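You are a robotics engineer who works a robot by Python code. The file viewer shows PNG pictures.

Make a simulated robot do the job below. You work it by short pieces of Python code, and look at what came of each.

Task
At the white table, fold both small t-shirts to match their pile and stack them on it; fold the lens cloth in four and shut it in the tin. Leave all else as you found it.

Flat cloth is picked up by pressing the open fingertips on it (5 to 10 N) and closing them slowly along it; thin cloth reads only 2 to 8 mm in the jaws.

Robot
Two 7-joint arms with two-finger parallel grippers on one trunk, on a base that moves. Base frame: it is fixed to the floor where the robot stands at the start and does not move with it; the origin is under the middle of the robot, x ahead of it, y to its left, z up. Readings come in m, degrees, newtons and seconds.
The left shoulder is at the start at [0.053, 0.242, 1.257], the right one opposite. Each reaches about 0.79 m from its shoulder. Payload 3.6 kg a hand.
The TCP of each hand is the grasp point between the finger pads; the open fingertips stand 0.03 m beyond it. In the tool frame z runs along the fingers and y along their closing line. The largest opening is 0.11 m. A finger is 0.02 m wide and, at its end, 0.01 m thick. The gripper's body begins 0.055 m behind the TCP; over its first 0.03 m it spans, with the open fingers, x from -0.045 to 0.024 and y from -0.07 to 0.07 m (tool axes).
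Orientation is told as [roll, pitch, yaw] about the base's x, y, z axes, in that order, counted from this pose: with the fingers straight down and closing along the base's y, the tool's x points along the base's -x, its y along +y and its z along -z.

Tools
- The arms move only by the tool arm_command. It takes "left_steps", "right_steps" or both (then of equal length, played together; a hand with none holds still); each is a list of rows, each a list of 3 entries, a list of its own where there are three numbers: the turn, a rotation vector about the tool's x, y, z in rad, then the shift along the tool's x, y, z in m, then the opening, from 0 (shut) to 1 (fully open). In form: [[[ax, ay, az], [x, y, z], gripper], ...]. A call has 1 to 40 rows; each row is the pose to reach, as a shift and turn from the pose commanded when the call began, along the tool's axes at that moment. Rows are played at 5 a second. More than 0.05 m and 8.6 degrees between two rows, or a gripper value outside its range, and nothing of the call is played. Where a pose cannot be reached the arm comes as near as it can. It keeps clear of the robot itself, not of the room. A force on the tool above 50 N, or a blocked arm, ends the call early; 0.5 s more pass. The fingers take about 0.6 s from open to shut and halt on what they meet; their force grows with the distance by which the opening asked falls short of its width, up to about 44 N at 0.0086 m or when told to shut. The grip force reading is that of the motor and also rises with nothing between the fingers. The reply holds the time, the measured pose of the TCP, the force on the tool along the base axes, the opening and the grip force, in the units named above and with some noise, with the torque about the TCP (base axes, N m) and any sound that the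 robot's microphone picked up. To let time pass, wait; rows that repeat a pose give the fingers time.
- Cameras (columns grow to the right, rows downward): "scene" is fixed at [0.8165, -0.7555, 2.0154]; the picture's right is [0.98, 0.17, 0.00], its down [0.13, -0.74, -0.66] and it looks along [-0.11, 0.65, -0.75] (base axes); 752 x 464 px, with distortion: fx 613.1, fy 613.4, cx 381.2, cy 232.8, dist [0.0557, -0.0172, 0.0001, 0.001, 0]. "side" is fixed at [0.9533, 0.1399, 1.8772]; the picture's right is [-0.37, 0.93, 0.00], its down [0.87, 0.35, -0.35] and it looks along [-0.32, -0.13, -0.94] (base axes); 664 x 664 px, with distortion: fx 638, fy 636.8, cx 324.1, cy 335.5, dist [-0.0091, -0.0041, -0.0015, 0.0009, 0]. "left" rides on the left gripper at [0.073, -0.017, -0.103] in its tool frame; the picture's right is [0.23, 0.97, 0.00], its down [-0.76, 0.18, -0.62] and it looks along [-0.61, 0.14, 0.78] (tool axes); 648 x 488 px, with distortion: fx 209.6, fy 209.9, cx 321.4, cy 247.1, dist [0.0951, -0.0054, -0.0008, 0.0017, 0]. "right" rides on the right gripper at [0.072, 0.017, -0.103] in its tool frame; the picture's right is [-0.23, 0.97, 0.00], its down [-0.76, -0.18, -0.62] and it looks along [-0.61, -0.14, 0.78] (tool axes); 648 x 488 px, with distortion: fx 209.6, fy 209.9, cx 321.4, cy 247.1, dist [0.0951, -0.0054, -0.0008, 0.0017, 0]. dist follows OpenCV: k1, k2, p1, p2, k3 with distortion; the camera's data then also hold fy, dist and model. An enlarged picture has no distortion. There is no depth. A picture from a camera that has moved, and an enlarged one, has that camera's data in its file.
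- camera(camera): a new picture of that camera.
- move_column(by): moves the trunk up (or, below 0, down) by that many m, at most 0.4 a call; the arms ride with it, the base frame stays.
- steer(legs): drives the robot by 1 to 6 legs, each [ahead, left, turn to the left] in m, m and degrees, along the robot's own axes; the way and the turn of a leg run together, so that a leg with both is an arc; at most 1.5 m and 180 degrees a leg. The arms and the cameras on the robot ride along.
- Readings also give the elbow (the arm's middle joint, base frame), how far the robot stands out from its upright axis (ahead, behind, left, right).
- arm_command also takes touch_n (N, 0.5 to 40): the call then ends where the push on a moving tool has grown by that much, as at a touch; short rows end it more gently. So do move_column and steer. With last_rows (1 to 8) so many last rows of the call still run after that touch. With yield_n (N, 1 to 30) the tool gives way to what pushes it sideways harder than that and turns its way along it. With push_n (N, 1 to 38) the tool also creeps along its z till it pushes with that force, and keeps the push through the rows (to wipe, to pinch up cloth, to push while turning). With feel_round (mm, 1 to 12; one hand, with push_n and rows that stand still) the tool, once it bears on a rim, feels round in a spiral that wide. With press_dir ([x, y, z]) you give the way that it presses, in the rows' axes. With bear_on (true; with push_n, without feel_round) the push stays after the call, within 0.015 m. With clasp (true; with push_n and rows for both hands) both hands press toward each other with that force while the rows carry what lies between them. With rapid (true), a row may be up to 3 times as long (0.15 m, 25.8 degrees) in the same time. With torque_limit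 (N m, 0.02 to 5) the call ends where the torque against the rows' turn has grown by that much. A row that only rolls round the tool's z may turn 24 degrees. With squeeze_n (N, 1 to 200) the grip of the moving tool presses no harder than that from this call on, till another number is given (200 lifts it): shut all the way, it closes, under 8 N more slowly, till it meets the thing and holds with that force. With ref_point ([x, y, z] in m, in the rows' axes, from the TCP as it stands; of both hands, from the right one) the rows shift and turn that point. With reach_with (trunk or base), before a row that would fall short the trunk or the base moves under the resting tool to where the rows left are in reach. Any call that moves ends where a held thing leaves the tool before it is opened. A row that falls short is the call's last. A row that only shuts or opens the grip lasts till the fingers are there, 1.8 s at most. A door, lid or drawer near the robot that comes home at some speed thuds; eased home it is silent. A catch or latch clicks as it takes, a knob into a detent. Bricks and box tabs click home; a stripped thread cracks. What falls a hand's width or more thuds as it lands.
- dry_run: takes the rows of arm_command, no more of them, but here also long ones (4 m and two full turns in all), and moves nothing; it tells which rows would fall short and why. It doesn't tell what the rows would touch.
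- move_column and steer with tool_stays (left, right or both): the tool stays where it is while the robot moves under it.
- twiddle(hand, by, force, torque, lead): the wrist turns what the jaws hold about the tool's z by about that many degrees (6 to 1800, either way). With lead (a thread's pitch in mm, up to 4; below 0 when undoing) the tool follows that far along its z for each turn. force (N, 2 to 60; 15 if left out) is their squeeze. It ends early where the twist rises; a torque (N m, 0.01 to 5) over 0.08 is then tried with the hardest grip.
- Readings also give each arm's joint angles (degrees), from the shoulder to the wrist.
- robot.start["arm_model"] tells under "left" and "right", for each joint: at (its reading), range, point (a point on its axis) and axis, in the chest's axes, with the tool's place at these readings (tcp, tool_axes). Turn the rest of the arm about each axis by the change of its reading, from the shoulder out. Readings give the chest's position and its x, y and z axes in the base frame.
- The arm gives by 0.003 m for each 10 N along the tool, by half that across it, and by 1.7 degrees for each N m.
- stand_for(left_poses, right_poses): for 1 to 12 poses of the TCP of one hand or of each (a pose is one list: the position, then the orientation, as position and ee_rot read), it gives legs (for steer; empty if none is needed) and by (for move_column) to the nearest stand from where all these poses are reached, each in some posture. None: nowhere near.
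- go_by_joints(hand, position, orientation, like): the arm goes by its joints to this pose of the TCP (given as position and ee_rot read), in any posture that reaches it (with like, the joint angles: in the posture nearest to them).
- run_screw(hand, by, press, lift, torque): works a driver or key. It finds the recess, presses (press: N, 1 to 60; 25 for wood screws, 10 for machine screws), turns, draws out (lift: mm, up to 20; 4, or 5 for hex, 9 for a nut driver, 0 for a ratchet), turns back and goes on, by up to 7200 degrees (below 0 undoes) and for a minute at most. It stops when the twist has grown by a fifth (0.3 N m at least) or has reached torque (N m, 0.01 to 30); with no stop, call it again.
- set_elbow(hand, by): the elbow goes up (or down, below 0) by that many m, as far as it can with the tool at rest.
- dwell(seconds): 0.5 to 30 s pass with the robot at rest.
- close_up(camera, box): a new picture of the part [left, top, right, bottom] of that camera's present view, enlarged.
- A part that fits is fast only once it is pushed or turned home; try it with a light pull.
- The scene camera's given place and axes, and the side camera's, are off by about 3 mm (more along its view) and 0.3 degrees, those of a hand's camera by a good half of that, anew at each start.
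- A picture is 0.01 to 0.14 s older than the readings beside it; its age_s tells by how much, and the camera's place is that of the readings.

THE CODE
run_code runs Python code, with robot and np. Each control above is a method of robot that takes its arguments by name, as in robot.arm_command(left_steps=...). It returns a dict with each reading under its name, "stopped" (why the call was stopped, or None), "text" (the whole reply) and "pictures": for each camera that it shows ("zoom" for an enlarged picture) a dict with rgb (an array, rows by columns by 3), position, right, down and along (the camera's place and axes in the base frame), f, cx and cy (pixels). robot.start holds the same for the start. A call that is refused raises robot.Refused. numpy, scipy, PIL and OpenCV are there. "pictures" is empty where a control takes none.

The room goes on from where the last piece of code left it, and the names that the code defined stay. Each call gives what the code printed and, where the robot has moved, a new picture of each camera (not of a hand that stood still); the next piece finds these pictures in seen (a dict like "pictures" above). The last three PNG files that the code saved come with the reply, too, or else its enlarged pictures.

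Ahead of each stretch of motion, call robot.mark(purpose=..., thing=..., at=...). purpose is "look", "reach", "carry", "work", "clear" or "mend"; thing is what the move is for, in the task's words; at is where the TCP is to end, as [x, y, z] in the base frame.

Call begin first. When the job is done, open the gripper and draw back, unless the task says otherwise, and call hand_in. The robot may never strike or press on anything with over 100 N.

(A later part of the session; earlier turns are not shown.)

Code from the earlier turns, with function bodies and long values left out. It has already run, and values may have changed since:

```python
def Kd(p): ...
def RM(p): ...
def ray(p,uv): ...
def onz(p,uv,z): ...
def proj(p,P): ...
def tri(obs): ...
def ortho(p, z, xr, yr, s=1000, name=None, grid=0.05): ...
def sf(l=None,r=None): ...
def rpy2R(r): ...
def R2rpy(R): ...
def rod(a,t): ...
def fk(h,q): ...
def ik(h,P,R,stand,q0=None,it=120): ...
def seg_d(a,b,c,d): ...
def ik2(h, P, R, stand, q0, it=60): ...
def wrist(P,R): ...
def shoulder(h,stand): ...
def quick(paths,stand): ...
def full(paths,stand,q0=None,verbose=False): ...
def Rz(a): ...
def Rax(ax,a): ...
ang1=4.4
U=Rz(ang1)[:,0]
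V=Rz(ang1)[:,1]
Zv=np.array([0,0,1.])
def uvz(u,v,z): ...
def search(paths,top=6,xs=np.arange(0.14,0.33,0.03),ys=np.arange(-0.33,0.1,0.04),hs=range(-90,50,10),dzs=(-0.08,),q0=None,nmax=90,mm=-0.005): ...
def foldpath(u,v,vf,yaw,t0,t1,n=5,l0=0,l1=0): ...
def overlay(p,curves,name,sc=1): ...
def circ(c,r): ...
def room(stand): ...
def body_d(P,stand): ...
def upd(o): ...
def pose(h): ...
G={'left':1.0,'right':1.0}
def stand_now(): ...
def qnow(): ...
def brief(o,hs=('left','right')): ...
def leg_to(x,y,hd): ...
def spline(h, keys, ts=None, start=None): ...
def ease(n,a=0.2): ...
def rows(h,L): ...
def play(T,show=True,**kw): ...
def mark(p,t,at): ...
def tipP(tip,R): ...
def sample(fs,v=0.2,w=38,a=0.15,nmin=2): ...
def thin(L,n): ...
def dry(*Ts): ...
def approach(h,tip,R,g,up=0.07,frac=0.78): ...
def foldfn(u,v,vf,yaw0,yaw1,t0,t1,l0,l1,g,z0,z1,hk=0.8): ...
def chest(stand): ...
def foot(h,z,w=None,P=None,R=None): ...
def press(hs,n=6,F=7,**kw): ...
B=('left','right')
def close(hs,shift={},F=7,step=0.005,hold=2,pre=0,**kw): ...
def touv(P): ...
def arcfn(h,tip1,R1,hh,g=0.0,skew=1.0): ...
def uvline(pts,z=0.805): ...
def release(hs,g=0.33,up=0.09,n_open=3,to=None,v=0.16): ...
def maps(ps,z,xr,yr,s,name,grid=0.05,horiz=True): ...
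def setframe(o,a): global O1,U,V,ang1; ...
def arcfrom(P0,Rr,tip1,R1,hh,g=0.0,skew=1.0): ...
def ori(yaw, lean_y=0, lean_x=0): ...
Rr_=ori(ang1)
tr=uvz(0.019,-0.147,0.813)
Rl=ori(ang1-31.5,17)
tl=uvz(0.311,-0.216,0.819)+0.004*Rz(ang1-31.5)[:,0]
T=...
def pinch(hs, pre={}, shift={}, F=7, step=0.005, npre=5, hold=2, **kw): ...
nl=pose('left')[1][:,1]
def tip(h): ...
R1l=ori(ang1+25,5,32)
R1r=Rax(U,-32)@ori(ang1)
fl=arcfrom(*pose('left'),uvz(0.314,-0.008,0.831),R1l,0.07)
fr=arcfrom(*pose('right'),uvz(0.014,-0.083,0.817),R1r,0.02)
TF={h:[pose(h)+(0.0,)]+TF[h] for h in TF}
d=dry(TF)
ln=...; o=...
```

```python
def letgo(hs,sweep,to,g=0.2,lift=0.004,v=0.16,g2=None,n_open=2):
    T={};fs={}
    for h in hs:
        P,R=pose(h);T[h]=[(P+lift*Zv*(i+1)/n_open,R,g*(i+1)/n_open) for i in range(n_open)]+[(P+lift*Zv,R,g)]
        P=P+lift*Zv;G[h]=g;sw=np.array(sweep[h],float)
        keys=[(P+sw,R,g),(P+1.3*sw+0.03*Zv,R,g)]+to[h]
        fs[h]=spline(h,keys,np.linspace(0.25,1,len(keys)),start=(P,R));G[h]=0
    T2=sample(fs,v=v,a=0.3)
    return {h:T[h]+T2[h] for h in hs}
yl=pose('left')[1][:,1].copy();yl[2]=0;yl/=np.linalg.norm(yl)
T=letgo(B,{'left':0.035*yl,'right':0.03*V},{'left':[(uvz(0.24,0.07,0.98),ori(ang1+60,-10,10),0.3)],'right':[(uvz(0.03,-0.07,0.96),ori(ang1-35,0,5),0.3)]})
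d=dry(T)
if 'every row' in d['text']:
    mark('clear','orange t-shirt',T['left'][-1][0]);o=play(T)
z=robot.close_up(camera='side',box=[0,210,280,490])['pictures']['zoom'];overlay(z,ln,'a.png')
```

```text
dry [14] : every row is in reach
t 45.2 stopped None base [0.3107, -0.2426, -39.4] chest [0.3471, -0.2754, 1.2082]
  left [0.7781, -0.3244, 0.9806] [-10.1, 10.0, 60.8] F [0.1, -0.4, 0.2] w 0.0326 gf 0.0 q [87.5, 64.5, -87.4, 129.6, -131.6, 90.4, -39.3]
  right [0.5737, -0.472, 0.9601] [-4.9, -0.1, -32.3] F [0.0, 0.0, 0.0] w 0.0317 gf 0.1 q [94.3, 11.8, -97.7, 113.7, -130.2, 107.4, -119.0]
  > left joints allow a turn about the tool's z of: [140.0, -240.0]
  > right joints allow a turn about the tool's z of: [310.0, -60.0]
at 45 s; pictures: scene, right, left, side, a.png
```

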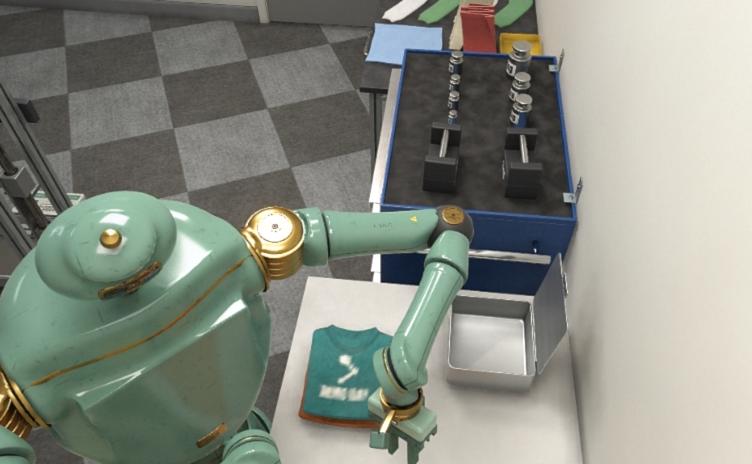

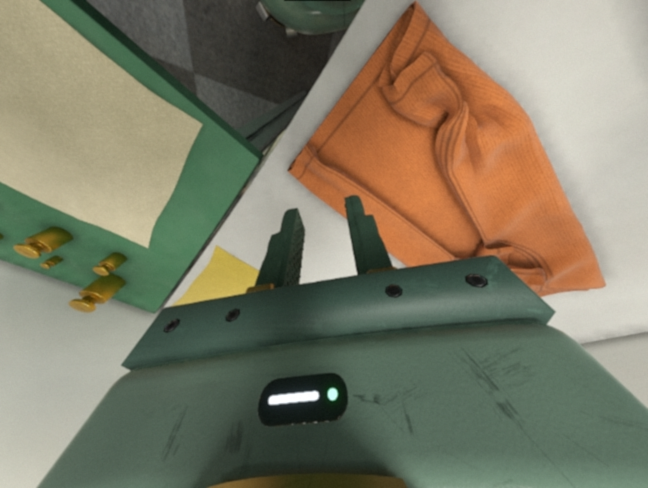

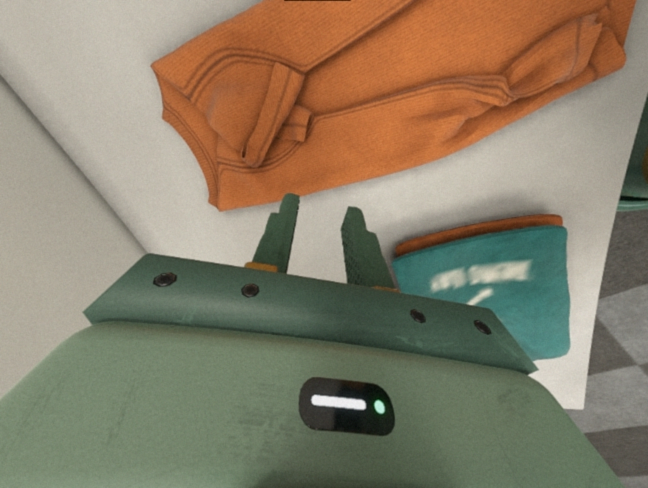

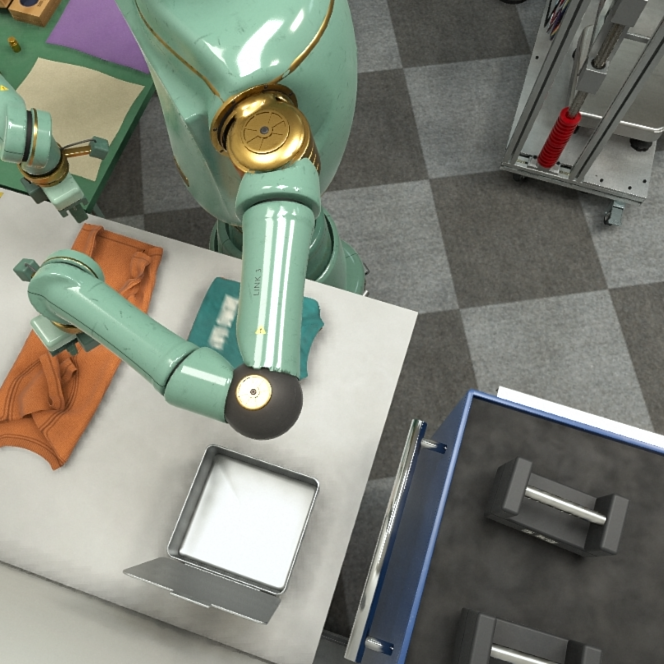

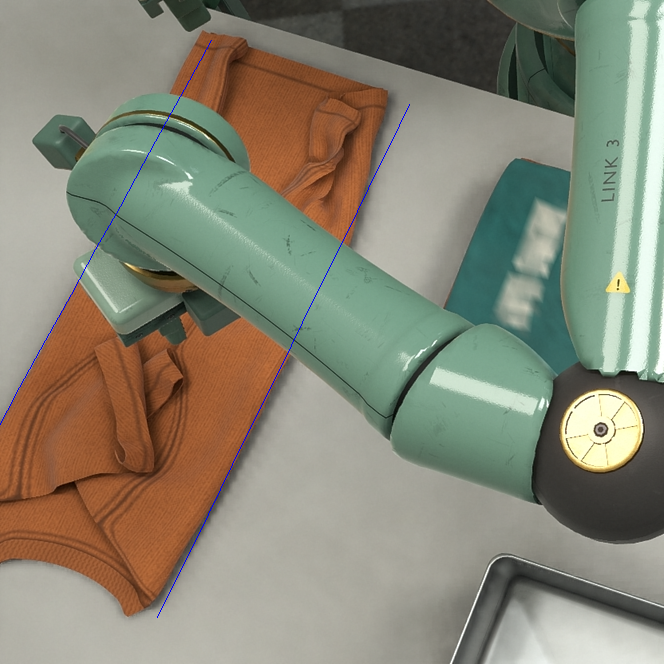

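```python
maps([z,seen['left'],seen['right']],0.805,(0.5,1.02),(-0.58,-0.26),1600,'m.png')
def ori2(yaw,out,lead,Uv=None):
    # closing along U; wrist leaning 'out' away from the camera side, and 'lead' along +U
    Uv=U if Uv is None else Uv
    return Rax(np.cross(Zv,Uv),lead)@ori(yaw,-out)
def hemfold(lead1,out=24):
    fl=arcfrom(tipP(uvz(0.035,0.022,0.807),ori2(ang1+90,out,0)),ori2(ang1+90,out,0),uvz(0.39,0.022,0.835),ori2(ang1+90,out,lead1[0]),0.14)
    fr=arcfrom(tipP(uvz(0.035,-0.09,0.804),ori2(ang1-90,out,0)),ori2(ang1-90,out,0),uvz(0.39,-0.09,0.83),ori2(ang1-90,out,lead1[1]),0.14)
    return {'left':[fl(s)[:2] for s in np.linspace(0,1,5)],'right':[fr(s)[:2] for s in np.linspace(0,1,5)]}
print(-ori2(90,24,10)[:,2])
def room(stand):
    x,y=stand[:2]
    return min(0.4755+(0.1317-y)*0.0604-x-0.16, y-(-0.526+(x-0.512)*0.061)-0.18, np.hypot(x-0.485,y+0.575)-0.335, np.hypot(x-0.53,y-0.10)-0.32)
for l in ((0,0),(10,0),(15,15)):
    c=search(hemfold(l),dzs=(-0.05,),xs=np.arange(0.24,0.35,0.02),ys=np.arange(-0.34,-0.2,0.02),hs=range(-35,10,5),q0=qnow(),mm=-0.06,top=5,nmax=40)
```

```text
[0.1582 0.4134 0.8967]
45 candidates
-0.008 -0.007 [ 0.32 -0.28 -5.   -0.05] (0.0002, 6.0, 0.185)
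-0.01 -0.008 [ 0.32 -0.26 -5.   -0.05] (0.0003, 7.5, 0.185)
-0.055 -0.016 [ 0.32 -0.24 -5.   -0.05] (0.0079, 1.7, 0.185)
-0.08 -0.02 [ 0.32 -0.28  0.   -0.05] (0.012, 4.0, 0.185)
-0.105 -0.025 [ 0.32 -0.22 -5.   -0.05] (0.0161, 1.7, 0.185)
24 candidates
-0.113 -0.027 [  0.32  -0.28 -10.    -0.05] (0.0172, 3.2, 0.185)
-0.12 -0.029 [  0.32  -0.26 -10.    -0.05] (0.0183, 4.8, 0.185)
-0.129 -0.03 [ 0.32 -0.28 -5.   -0.05] (0.0198, 5.2, 0.185)
-0.13 -0.031 [  0.32  -0.24 -10.    -0.05] (0.0198, 4.1, 0.185)
-0.145 -0.034 [  0.32  -0.22 -10.    -0.05] (0.0223, 2.1, 0.185)
2 candidates
-0.262 -0.058 [ 0.32 -0.28 -5.   -0.05] (0.0408, 1.7, 0.185)
-0.27 -0.06 [ 0.32 -0.26 -5.   -0.05] (0.042, 1.7, 0.185)
at 45 s; pictures: m.png
```

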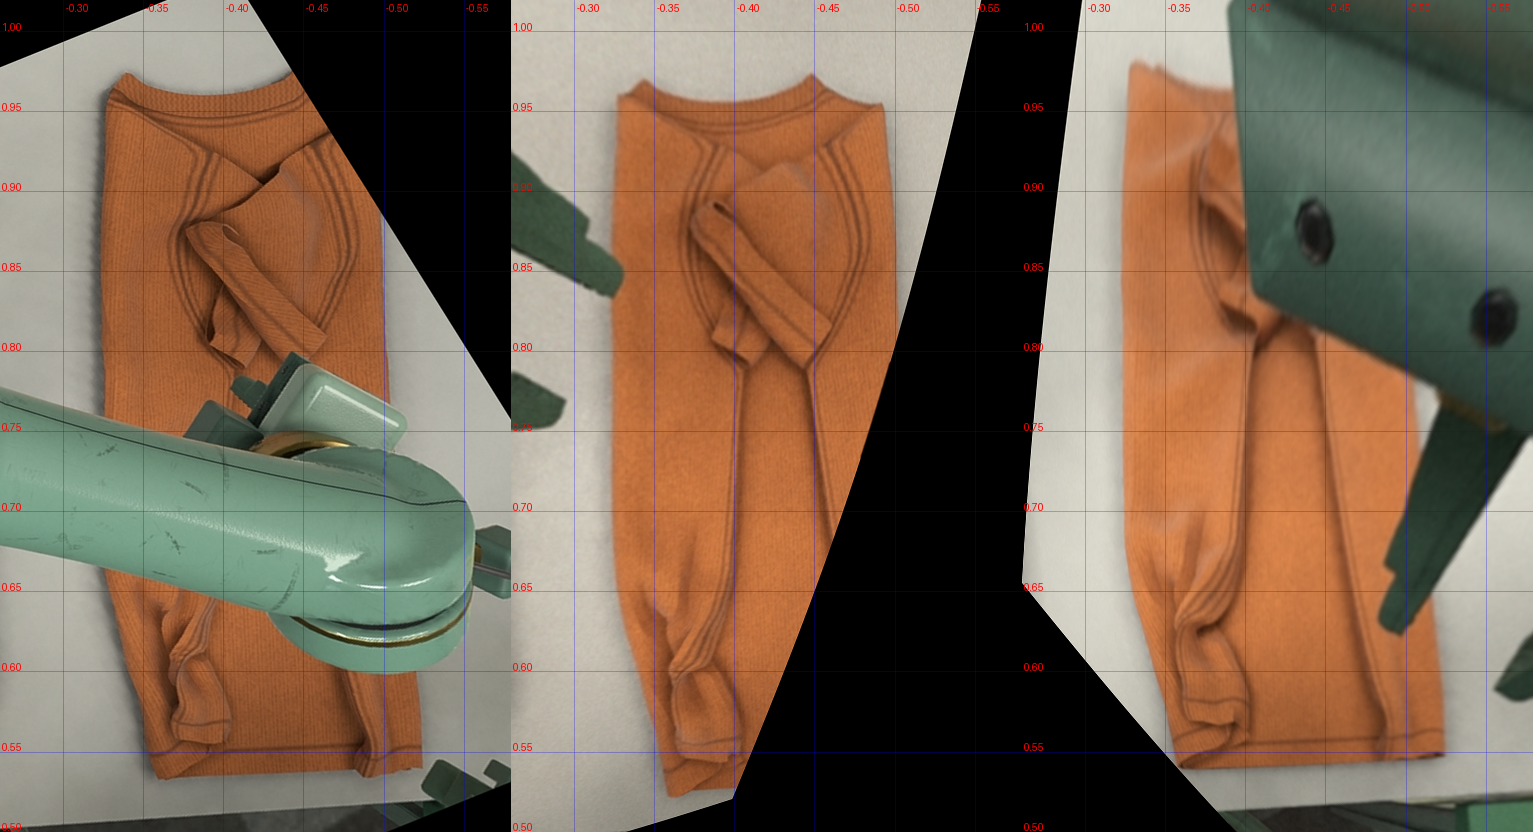

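```python
setframe((0.537,-0.440),3.0)
OUT=24
Rl=ori2(ang1+90,OUT,0);Rr_=ori2(ang1-90,OUT,0)
tl=uvz(0.020,0.052,0.826);tr=uvz(0.022,-0.058,0.822)
mark('reach','orange t-shirt, hem',tipP(tl,Rl))
o=upd(robot.steer(legs=[leg_to(0.315,-0.262,-7)]));brief(o)
T=sample({'left':approach('left',tl,Rl,0.036/0.11,up=0.05),'right':approach('right',tr,Rr_,0.036/0.11,up=0.05)},v=0.2,w=41)
fl=arcfrom(tipP(tl+0.015*U-0.018*Zv,Rl),Rl,uvz(0.39,0.056,0.838),ori2(ang1+90,OUT,3),0.14);fr=arcfrom(tipP(tr+0.015*U-0.018*Zv,Rr_),Rr_,uvz(0.39,-0.054,0.834),ori2(ang1-90,OUT,0),0.14)
TF=sample({'left':fl,'right':fr},v=0.15)
d=dry(T,TF)
```

```text
t 47.2 stopped None base [0.3164, -0.261, -6.8] chest [0.3626, -0.2706, 1.2081]
  left [0.7514, -0.0785, 0.9798] [-10.1, 10.0, 93.5] F [0.1, -0.3, 0.1] w 0.0326 gf 0.0 q [87.5, 64.5, -87.4, 129.7, -131.6, 90.3, -39.3]
  right [0.6594, -0.3136, 0.9598] [-5.0, -0.1, 0.5] F [0.1, -0.4, -0.1] w 0.0317 gf 0.2 q [94.3, 11.8, -97.8, 113.6, -130.2, 107.5, -119.1]
dry [15, 19] : left hand would fall short: row 12, 13, 14, 15, 16 (row 12: the arm would meet the robot's body; short by 0.017 m and 1.0 degrees; another posture of the arm reaches the last pose; with reach_with the robot looks for a place from which the rows are in reach)
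right hand would fall short: row 34 (row 34: the arm is stretched; short by 0.005 m and 0.0 degrees; the last pose is in reach with the trunk moved by -0.1 m; with reach_with the robot looks for a place from which the rows are in reach)
at 47 s; pictures: scene, right, left, side
```

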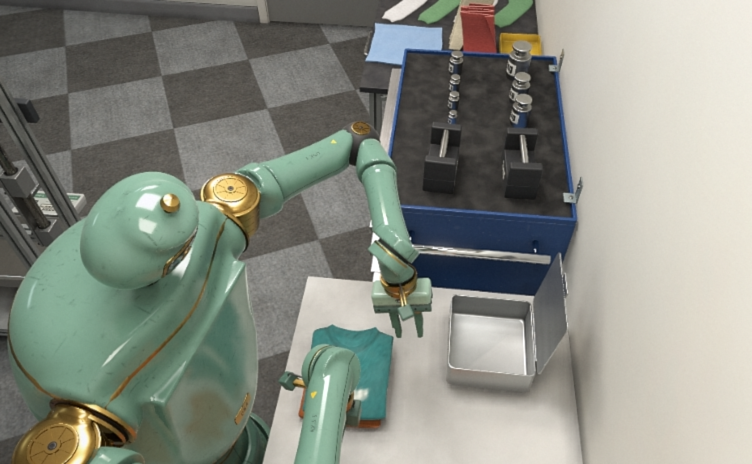

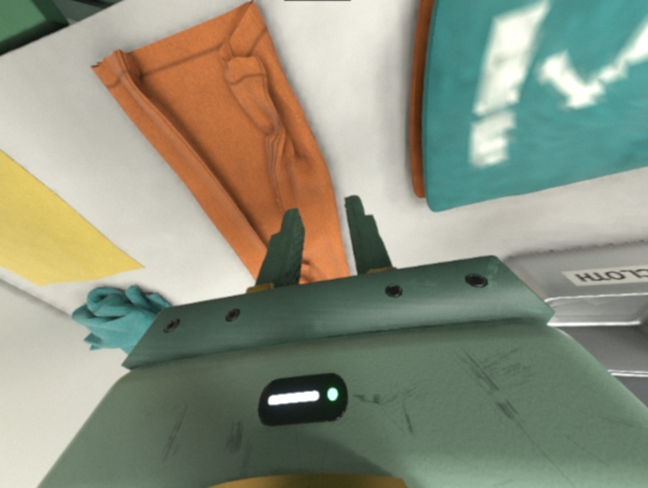

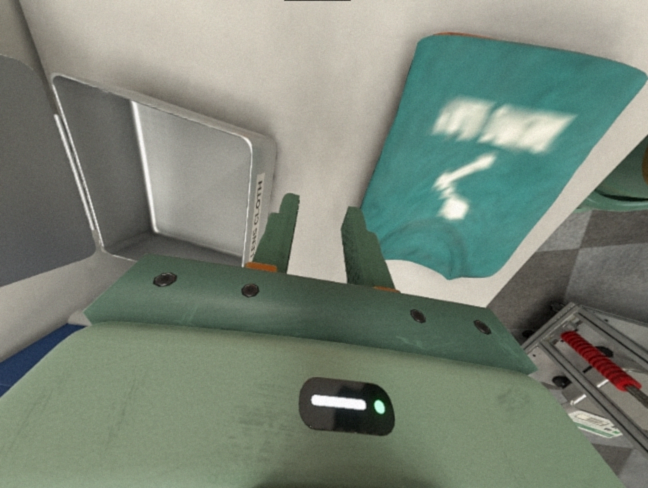

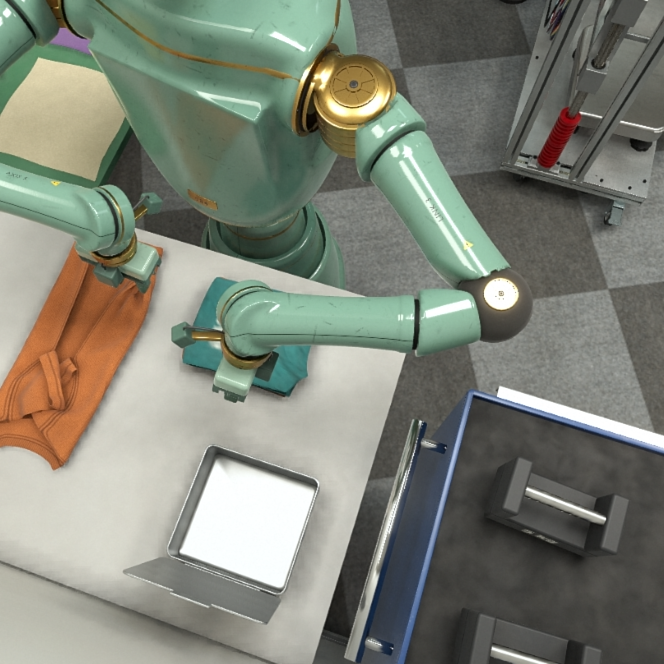

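```python
for yl,ol in ((75,24),(62,24),(55,26)):
    Rl=ori(ang1+yl,-ol)
    T=sample({'left':approach('left',tl,Rl,0.036/0.11,up=0.04),'right':approach('right',tr,Rr_,0.036/0.11,up=0.04)},v=0.2,w=41)
    fl=arcfrom(tipP(tl+0.012*U-0.018*Zv,Rl),Rl,uvz(0.39,0.056,0.838),ori2(ang1+105,OUT,10),0.14);fr=arcfrom(tipP(tr+0.015*U-0.018*Zv,Rr_),Rr_,uvz(0.39,-0.054,0.834),ori2(ang1-90,OUT,-6),0.14)
    TF=sample({'left':fl,'right':fr},v=0.15)
    print(yl,ol);d=dry(T,TF)
```

```text
75 24
dry [15, 19] : every row is in reach
62 24
dry [15, 19] : every row is in reach
55 26
dry [15, 18] : every row is in reach
at 47 s; pictures: scene, side
```

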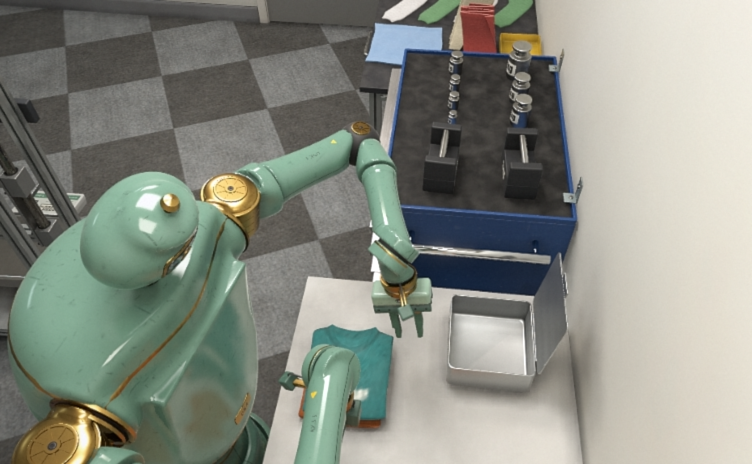

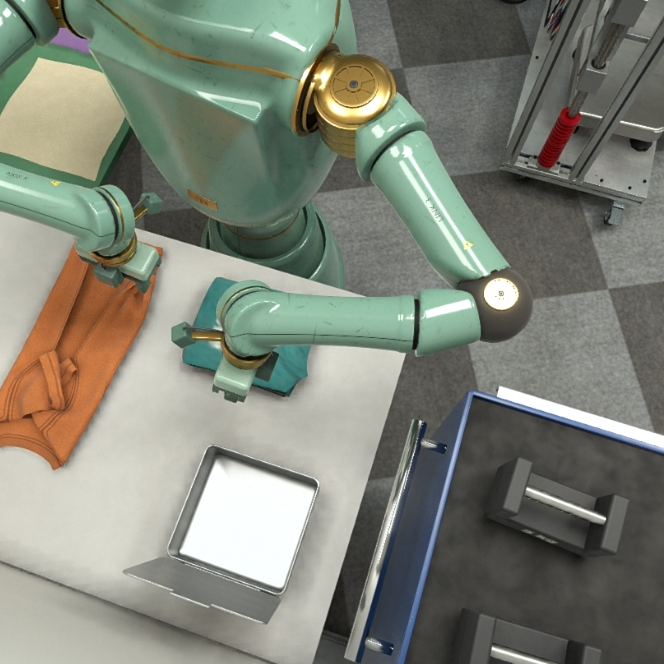

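```python
Rl=ori(ang1+72,-24);tl=uvz(0.022,0.057,0.826);tr=uvz(0.024,-0.062,0.821)
T=sample({'left':approach('left',tl,Rl,0.036/0.11,up=0.04),'right':approach('right',tr,Rr_,0.036/0.11,up=0.04)},v=0.2,w=41)
def shots(hs,z=0.803,box=[210,120,450,300]):
    ims=[]
    for h in hs:
        p=robot.close_up(camera=h,box=box)['pictures']['zoom'];overlay(p,foot(h,z) if z else [],h+'.png')
d=dry(T)
if 'every row' in d['text']:
    o=play(T);shots(B,0.805)
```

```text
dry [15] : every row is in reach
t 50.6 stopped None base [0.3164, -0.261, -6.9] chest [0.3624, -0.2708, 1.2079]
  left [0.5586, -0.3707, 0.8534] [0.0, 23.8, 75.0] F [-0.1, -0.3, 0.5] w 0.0355 gf 0.1 q [64.5, 12.8, -98.1, 118.0, -152.4, 81.2, -14.0]
  right [0.5644, -0.5132, 0.8481] [-0.1, 24.0, -86.9] F [-0.1, -0.3, 0.3] w 0.0347 gf 0.1 q [48.8, 72.0, -79.8, 133.0, -127.3, 65.1, -59.9]
  > left joints allow a turn about the tool's z of: [70.0, -200.0]
  > right joints allow a turn about the tool's z of: [270.0, -120.0]
at 51 s; pictures: scene, right, left, side, left.png, right.png
```

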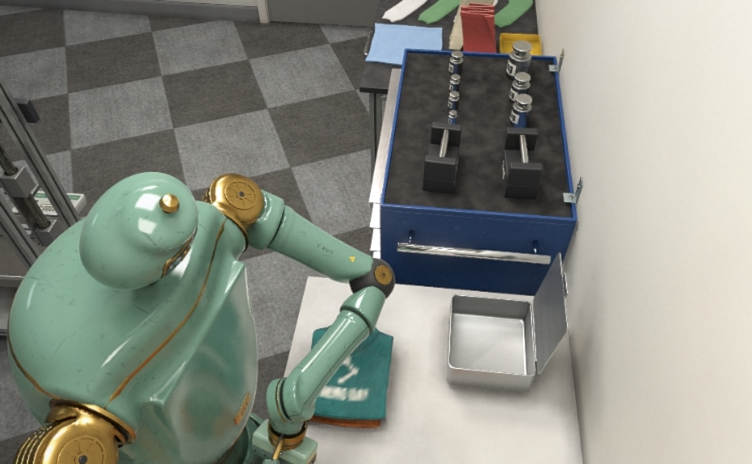

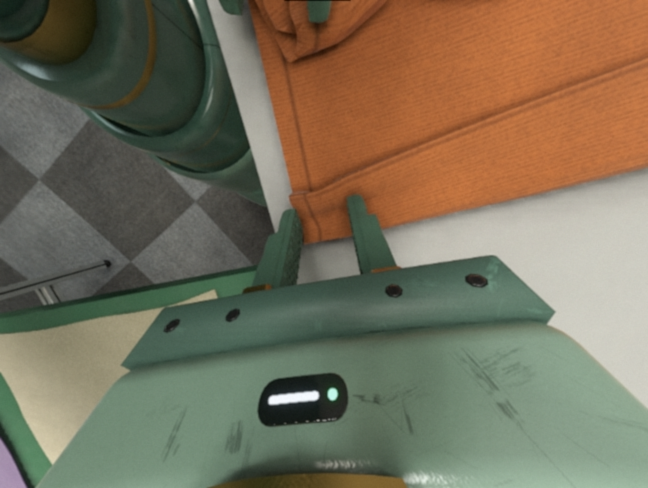

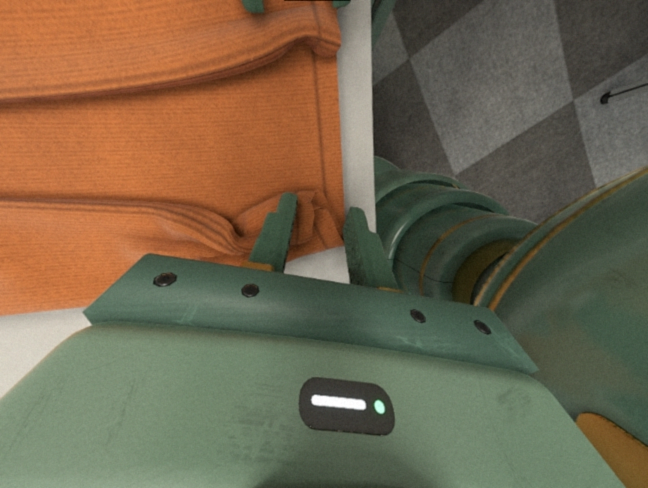

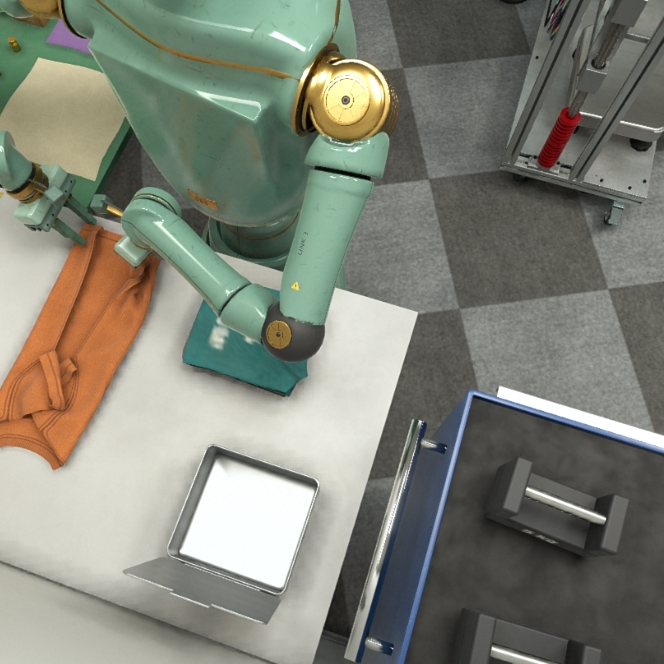

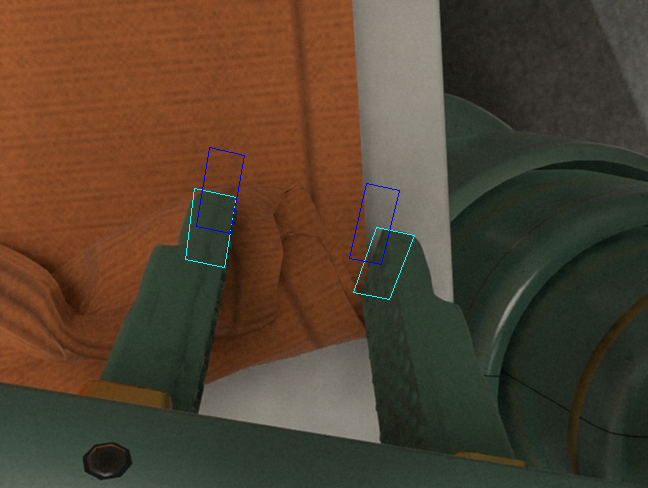

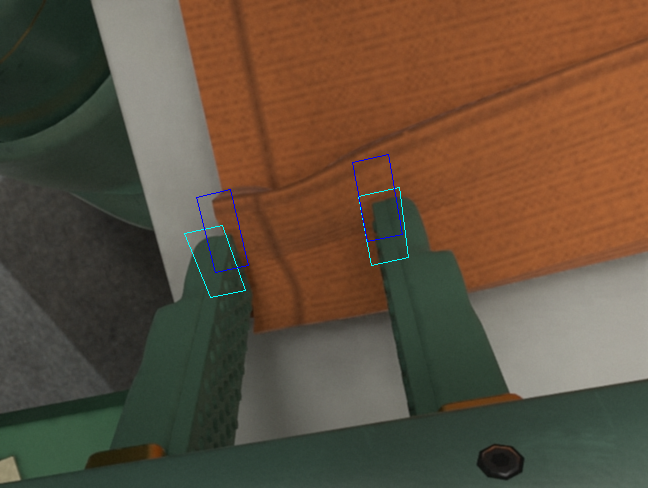

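```python
nl=-pose('left')[1][:,1]
mark('work','pinch the orange t-shirt at the hem',pose('left')[0]-0.016*Zv)
o=pinch(B,pre={'left':0.008*U+0.005*V-0.006*Zv,'right':0.003*U-0.005*V-0.006*Zv},shift={'left':0.012*nl,'right':0.012*U},npre=8,F=8)
shots(B,None,[180,90,480,315])
```

```text
t 54.3 stopped None base [0.3164, -0.261, -6.9] chest [0.3609, -0.2705, 1.2081]
  left [0.5751, -0.3732, 0.838] [-0.3, 24.2, 74.7] F [-1.8, 0.2, 8.4] w 0.002 gf 44.0 q [63.6, 13.5, -97.8, 113.7, -150.3, 77.5, -17.3]
  right [0.5783, -0.5116, 0.833] [0.2, 24.3, -86.9] F [-1.5, -0.7, 8.7] w 0.002 gf 43.8 q [48.4, 69.1, -79.8, 128.6, -126.7, 64.2, -61.5]
  > left joints allow a turn about the tool's z of: [250.0, -210.0]
  > right joints allow a turn about the tool's z of: [270.0, -120.0]
at 54 s; pictures: scene, right, left, side, left.png, right.png
```

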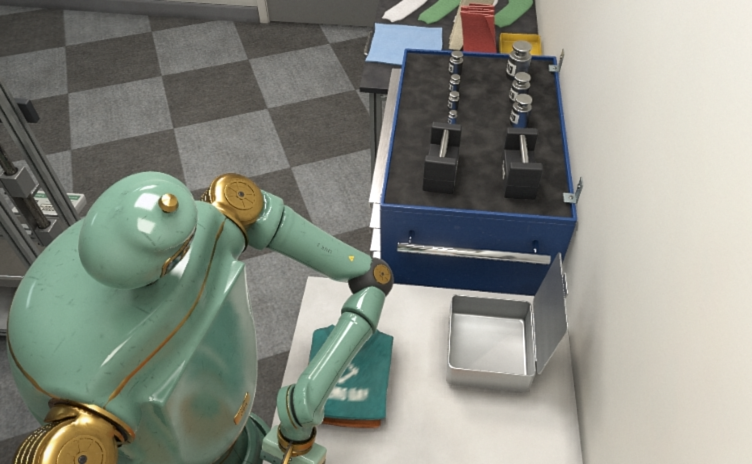

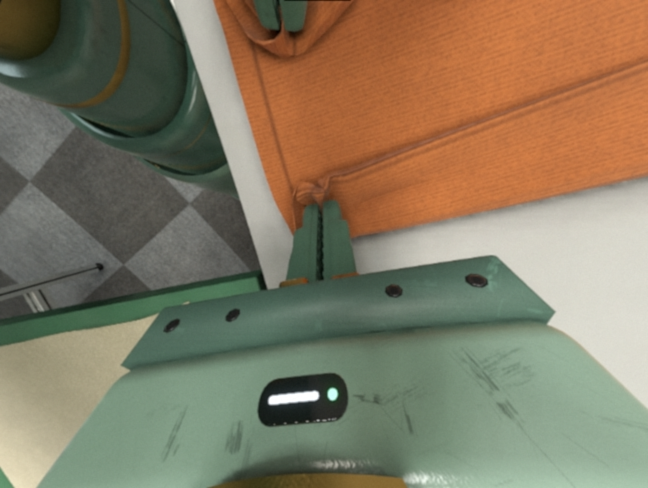

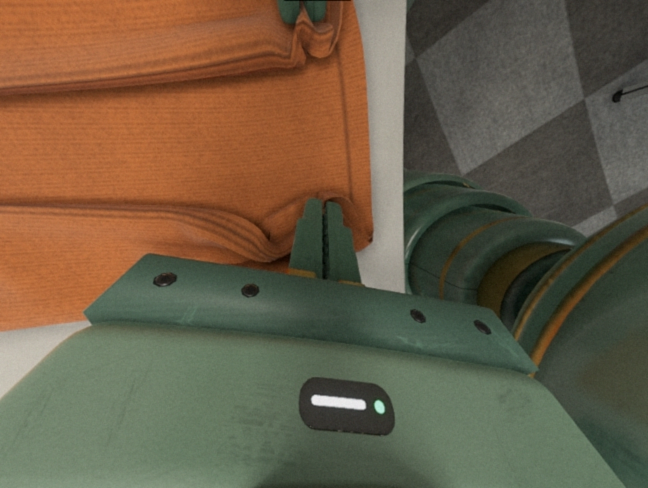

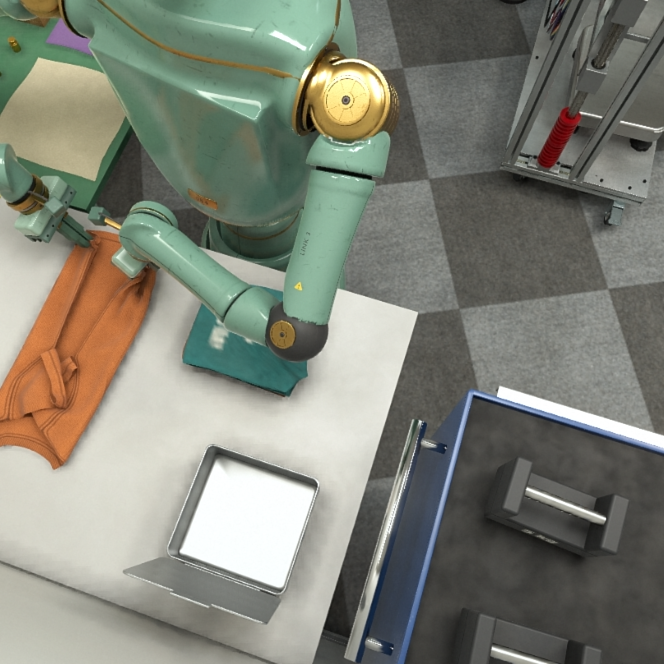

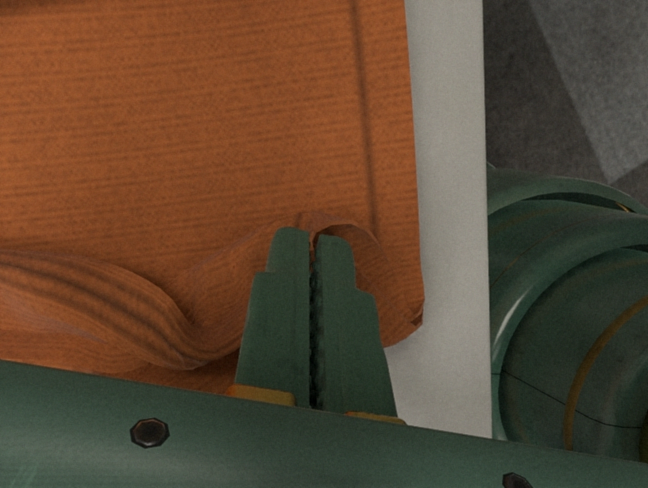

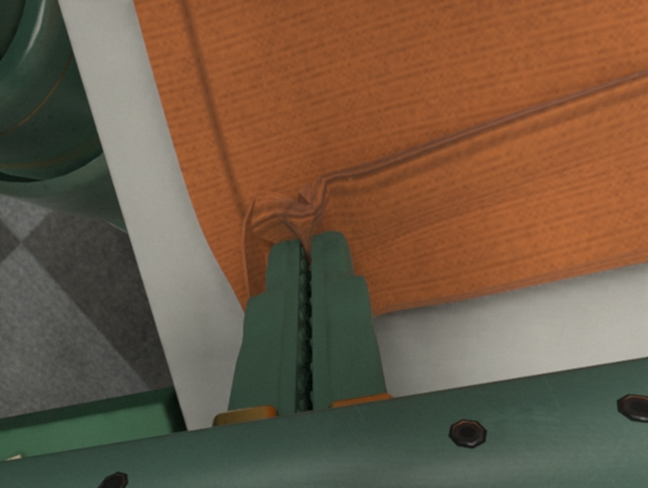

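```python
T=sample({h:spline(h,[(pose(h)[0]+0.03*Zv+0.012*U,pose(h)[1],0)]) for h in B},v=0.08)
mark('work','fold the orange t-shirt in half',T['left'][-1][0])
o=play(T)
shots(B,None,[150,0,550,300])
```

```text
t 55.3 stopped None base [0.3164, -0.261, -6.9] chest [0.3622, -0.2707, 1.2078]
  left [0.5887, -0.3725, 0.8646] [-0.2, 23.9, 74.8] F [-0.1, -0.2, 0.0] w 0.002 gf 43.8 q [67.1, 13.9, -95.6, 115.4, -146.8, 79.9, -18.3]
  right [0.5914, -0.5109, 0.861] [0.1, 24.2, -87.0] F [-0.1, 0.0, 0.0] w 0.002 gf 44.2 q [52.0, 69.5, -77.7, 130.4, -124.1, 68.8, -62.3]
  > left joints allow a turn about the tool's z of: [260.0, -210.0]
  > right joints allow a turn about the tool's z of: [270.0, -110.0]
at 56 s; pictures: scene, right, left, side, left.png, right.png
```

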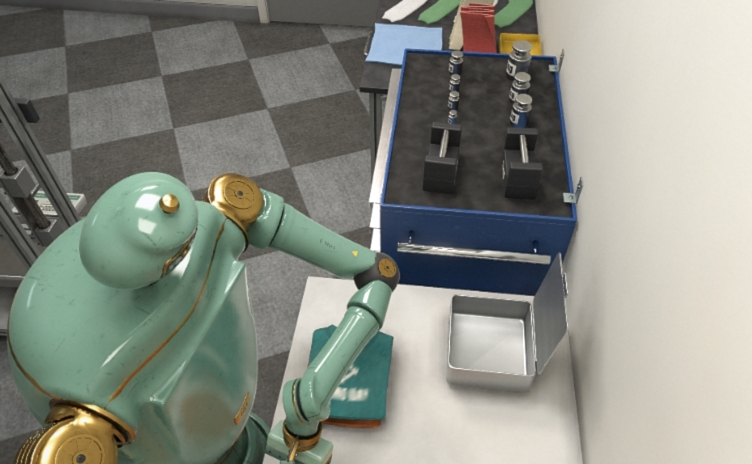

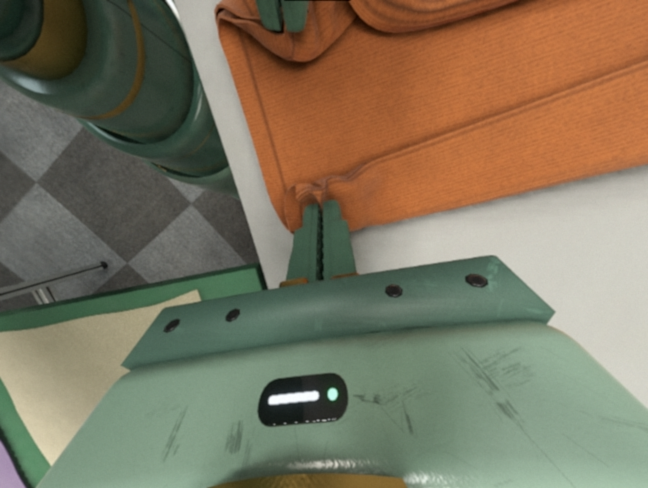

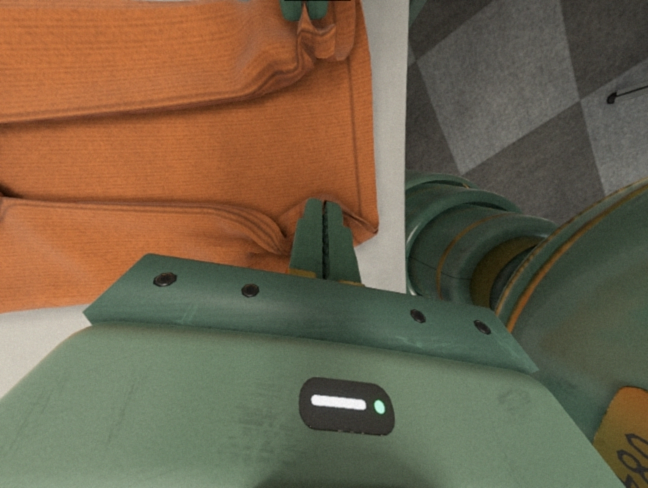

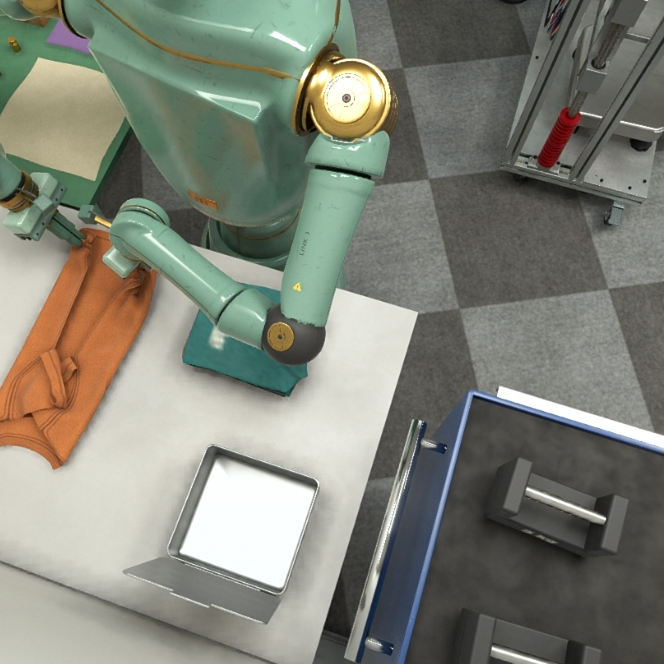

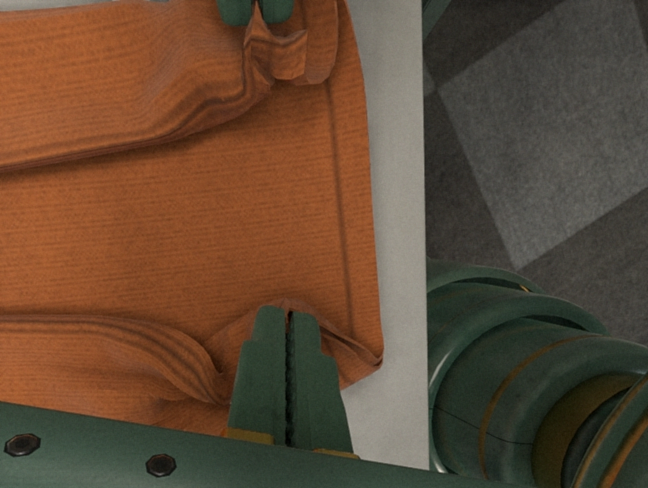

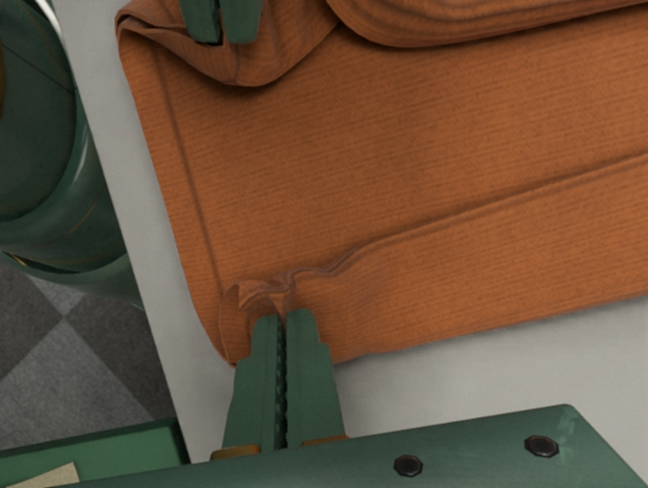

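```python
ZL=robot.close_up(camera='left',box=[150,0,550,300])['pictures']['zoom'];ZR=robot.close_up(camera='right',box=[150,0,550,300])['pictures']['zoom']
print(tri([(ZL,(382,366)),(ZR,(118,17))]),tip('left'),tip('right'))
ZS=robot.close_up(camera='side',box=[60,205,180,325])['pictures']['zoom']
for z_ in (0.803,0.82):
    print([onz(ZL,uv,z_).round(3) for uv in[(382,330),(378,230),(368,110),(352,20)]]);print([onz(ZR,uv,z_).round(3) for uv in[(122,60),(150,170),(180,280),(215,355)]])
maps([ZS,ZL,ZR],0.803,(0.49,0.66),(-0.56,-0.33),2500,'m.png',grid=0.025)
```

```text
(array([ 0.5338, -0.3588,  0.7984]), [0.0044, 0.0044]) [ 0.5856 -0.3843  0.8372] [ 0.5908 -0.4986  0.8336]
[array([ 0.531, -0.379,  0.803]), array([ 0.534, -0.426,  0.803]), array([ 0.539, -0.476,  0.803]), array([ 0.546, -0.508,  0.803])]
[array([ 0.538, -0.378,  0.803]), array([ 0.539, -0.421,  0.803]), array([ 0.542, -0.47 ,  0.803]), array([ 0.552, -0.509,  0.803])]
[array([ 0.537, -0.381,  0.82 ]), array([ 0.54 , -0.424,  0.82 ]), array([ 0.544, -0.469,  0.82 ]), array([ 0.551, -0.499,  0.82 ])]
[array([ 0.544, -0.388,  0.82 ]), array([ 0.546, -0.427,  0.82 ]), array([ 0.548, -0.471,  0.82 ]), array([ 0.557, -0.507,  0.82 ])]
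at 56 s; pictures: m.png
```

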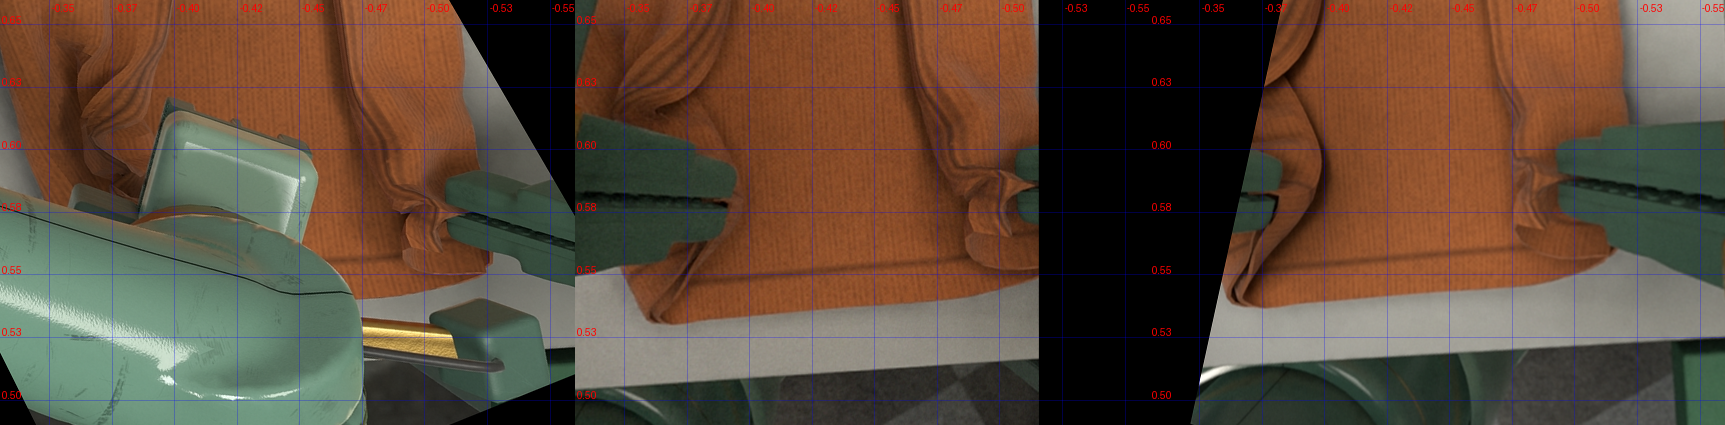

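```python
Pl,Rl_=pose('left')
Rn=ori(ang1+74,-29)
gq=0.03/0.11
down=Pl-0.018*Zv-0.012*U+0.006*V
T1=sample({'left':spline('left',[(down,Rl_,0)])},v=0.08)
T1['left']+=[(down,Rl_,gq*0.5),(down,Rl_,gq),(down+0.002*Zv,Rl_,gq)]
tn=np.array([0.5535,-0.412,0.820])
G['left']=gq
T2=sample({'left':spline('left',[(down+0.024*Zv-0.008*V-0.004*U,Rl_,gq),(tipP(tn+0.012*Zv+0.003*V,Rn),Rn,gq),(tipP(tn,Rn),Rn,gq)],[0.35,0.75,1],start=(down+0.002*Zv,Rl_))},v=0.08);G['left']=0
T={'left':T1['left']+T2['left']}
d=dry(T)
if 'every row' in d['text']:
    mark('mend','orange t-shirt, hem',T['left'][-1][0]);o=play(T);shots(['left'],0.803)
```

```text
dry [10] : every row is in reach
t 58.3 stopped None base [0.3164, -0.261, -6.9] chest [0.3621, -0.2708, 1.2079]
  left [0.557, -0.399, 0.8462] [0.1, 28.8, 77.2] F [0.3, -0.1, 0.3] w 0.0299 gf 0.1 q [60.7, 10.9, -96.7, 114.0, -154.0, 75.9, -12.1]
  > left joints allow a turn about the tool's z of: [250.0, -200.0]
at 58 s; pictures: scene, left, side, left.png
```

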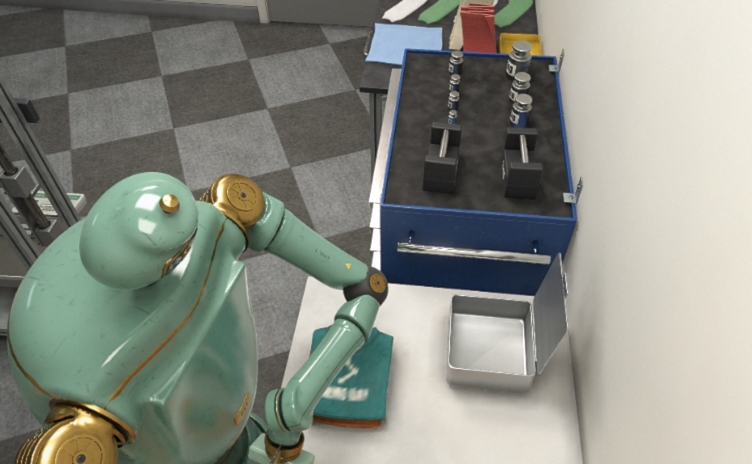

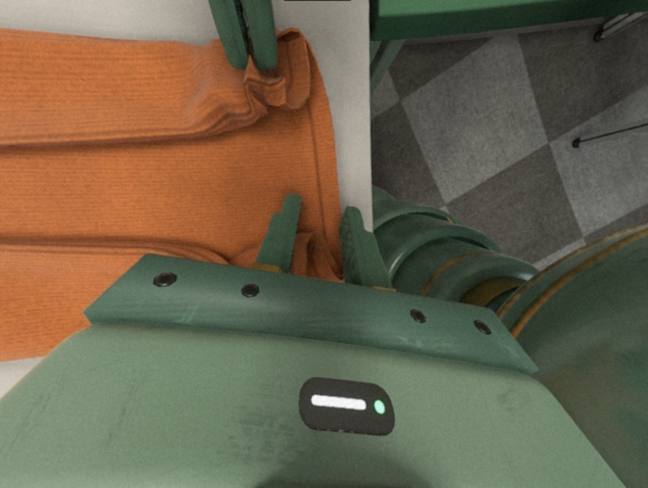

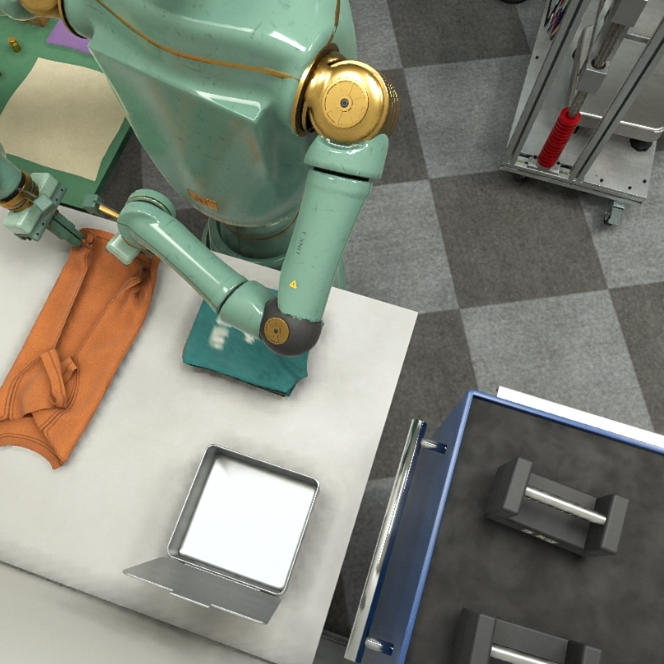

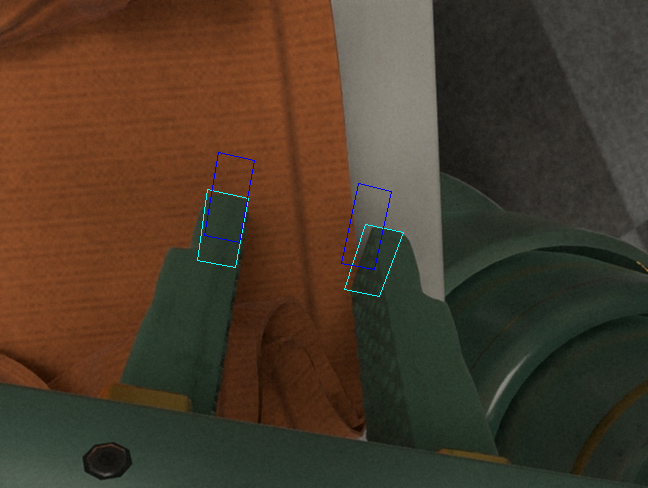

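```python
nl=-pose('left')[1][:,1]
mark('mend','pinch the orange t-shirt at the hem',pose('left')[0]-0.012*Zv)
o=pinch(['left'],pre={'left':0.009*U+0.005*V-0.003*Zv},shift={'left':0.011*nl},npre=7,F=8,hold=3)
shots(B,None,[180,0,480,315])
```

```text
t 61.7 stopped None base [0.3164, -0.261, -6.9] chest [0.3615, -0.2704, 1.2081]
  left [0.5732, -0.4027, 0.8335] [0.3, 29.3, 77.3] F [-1.8, 0.5, 10.1] w 0.0027 gf 44.7 q [60.1, 11.2, -96.0, 109.8, -151.2, 72.5, -15.2]
  > left joints allow a turn about the tool's z of: [250.0, -200.0]
at 62 s; pictures: scene, left, side, left.png, right.png
```

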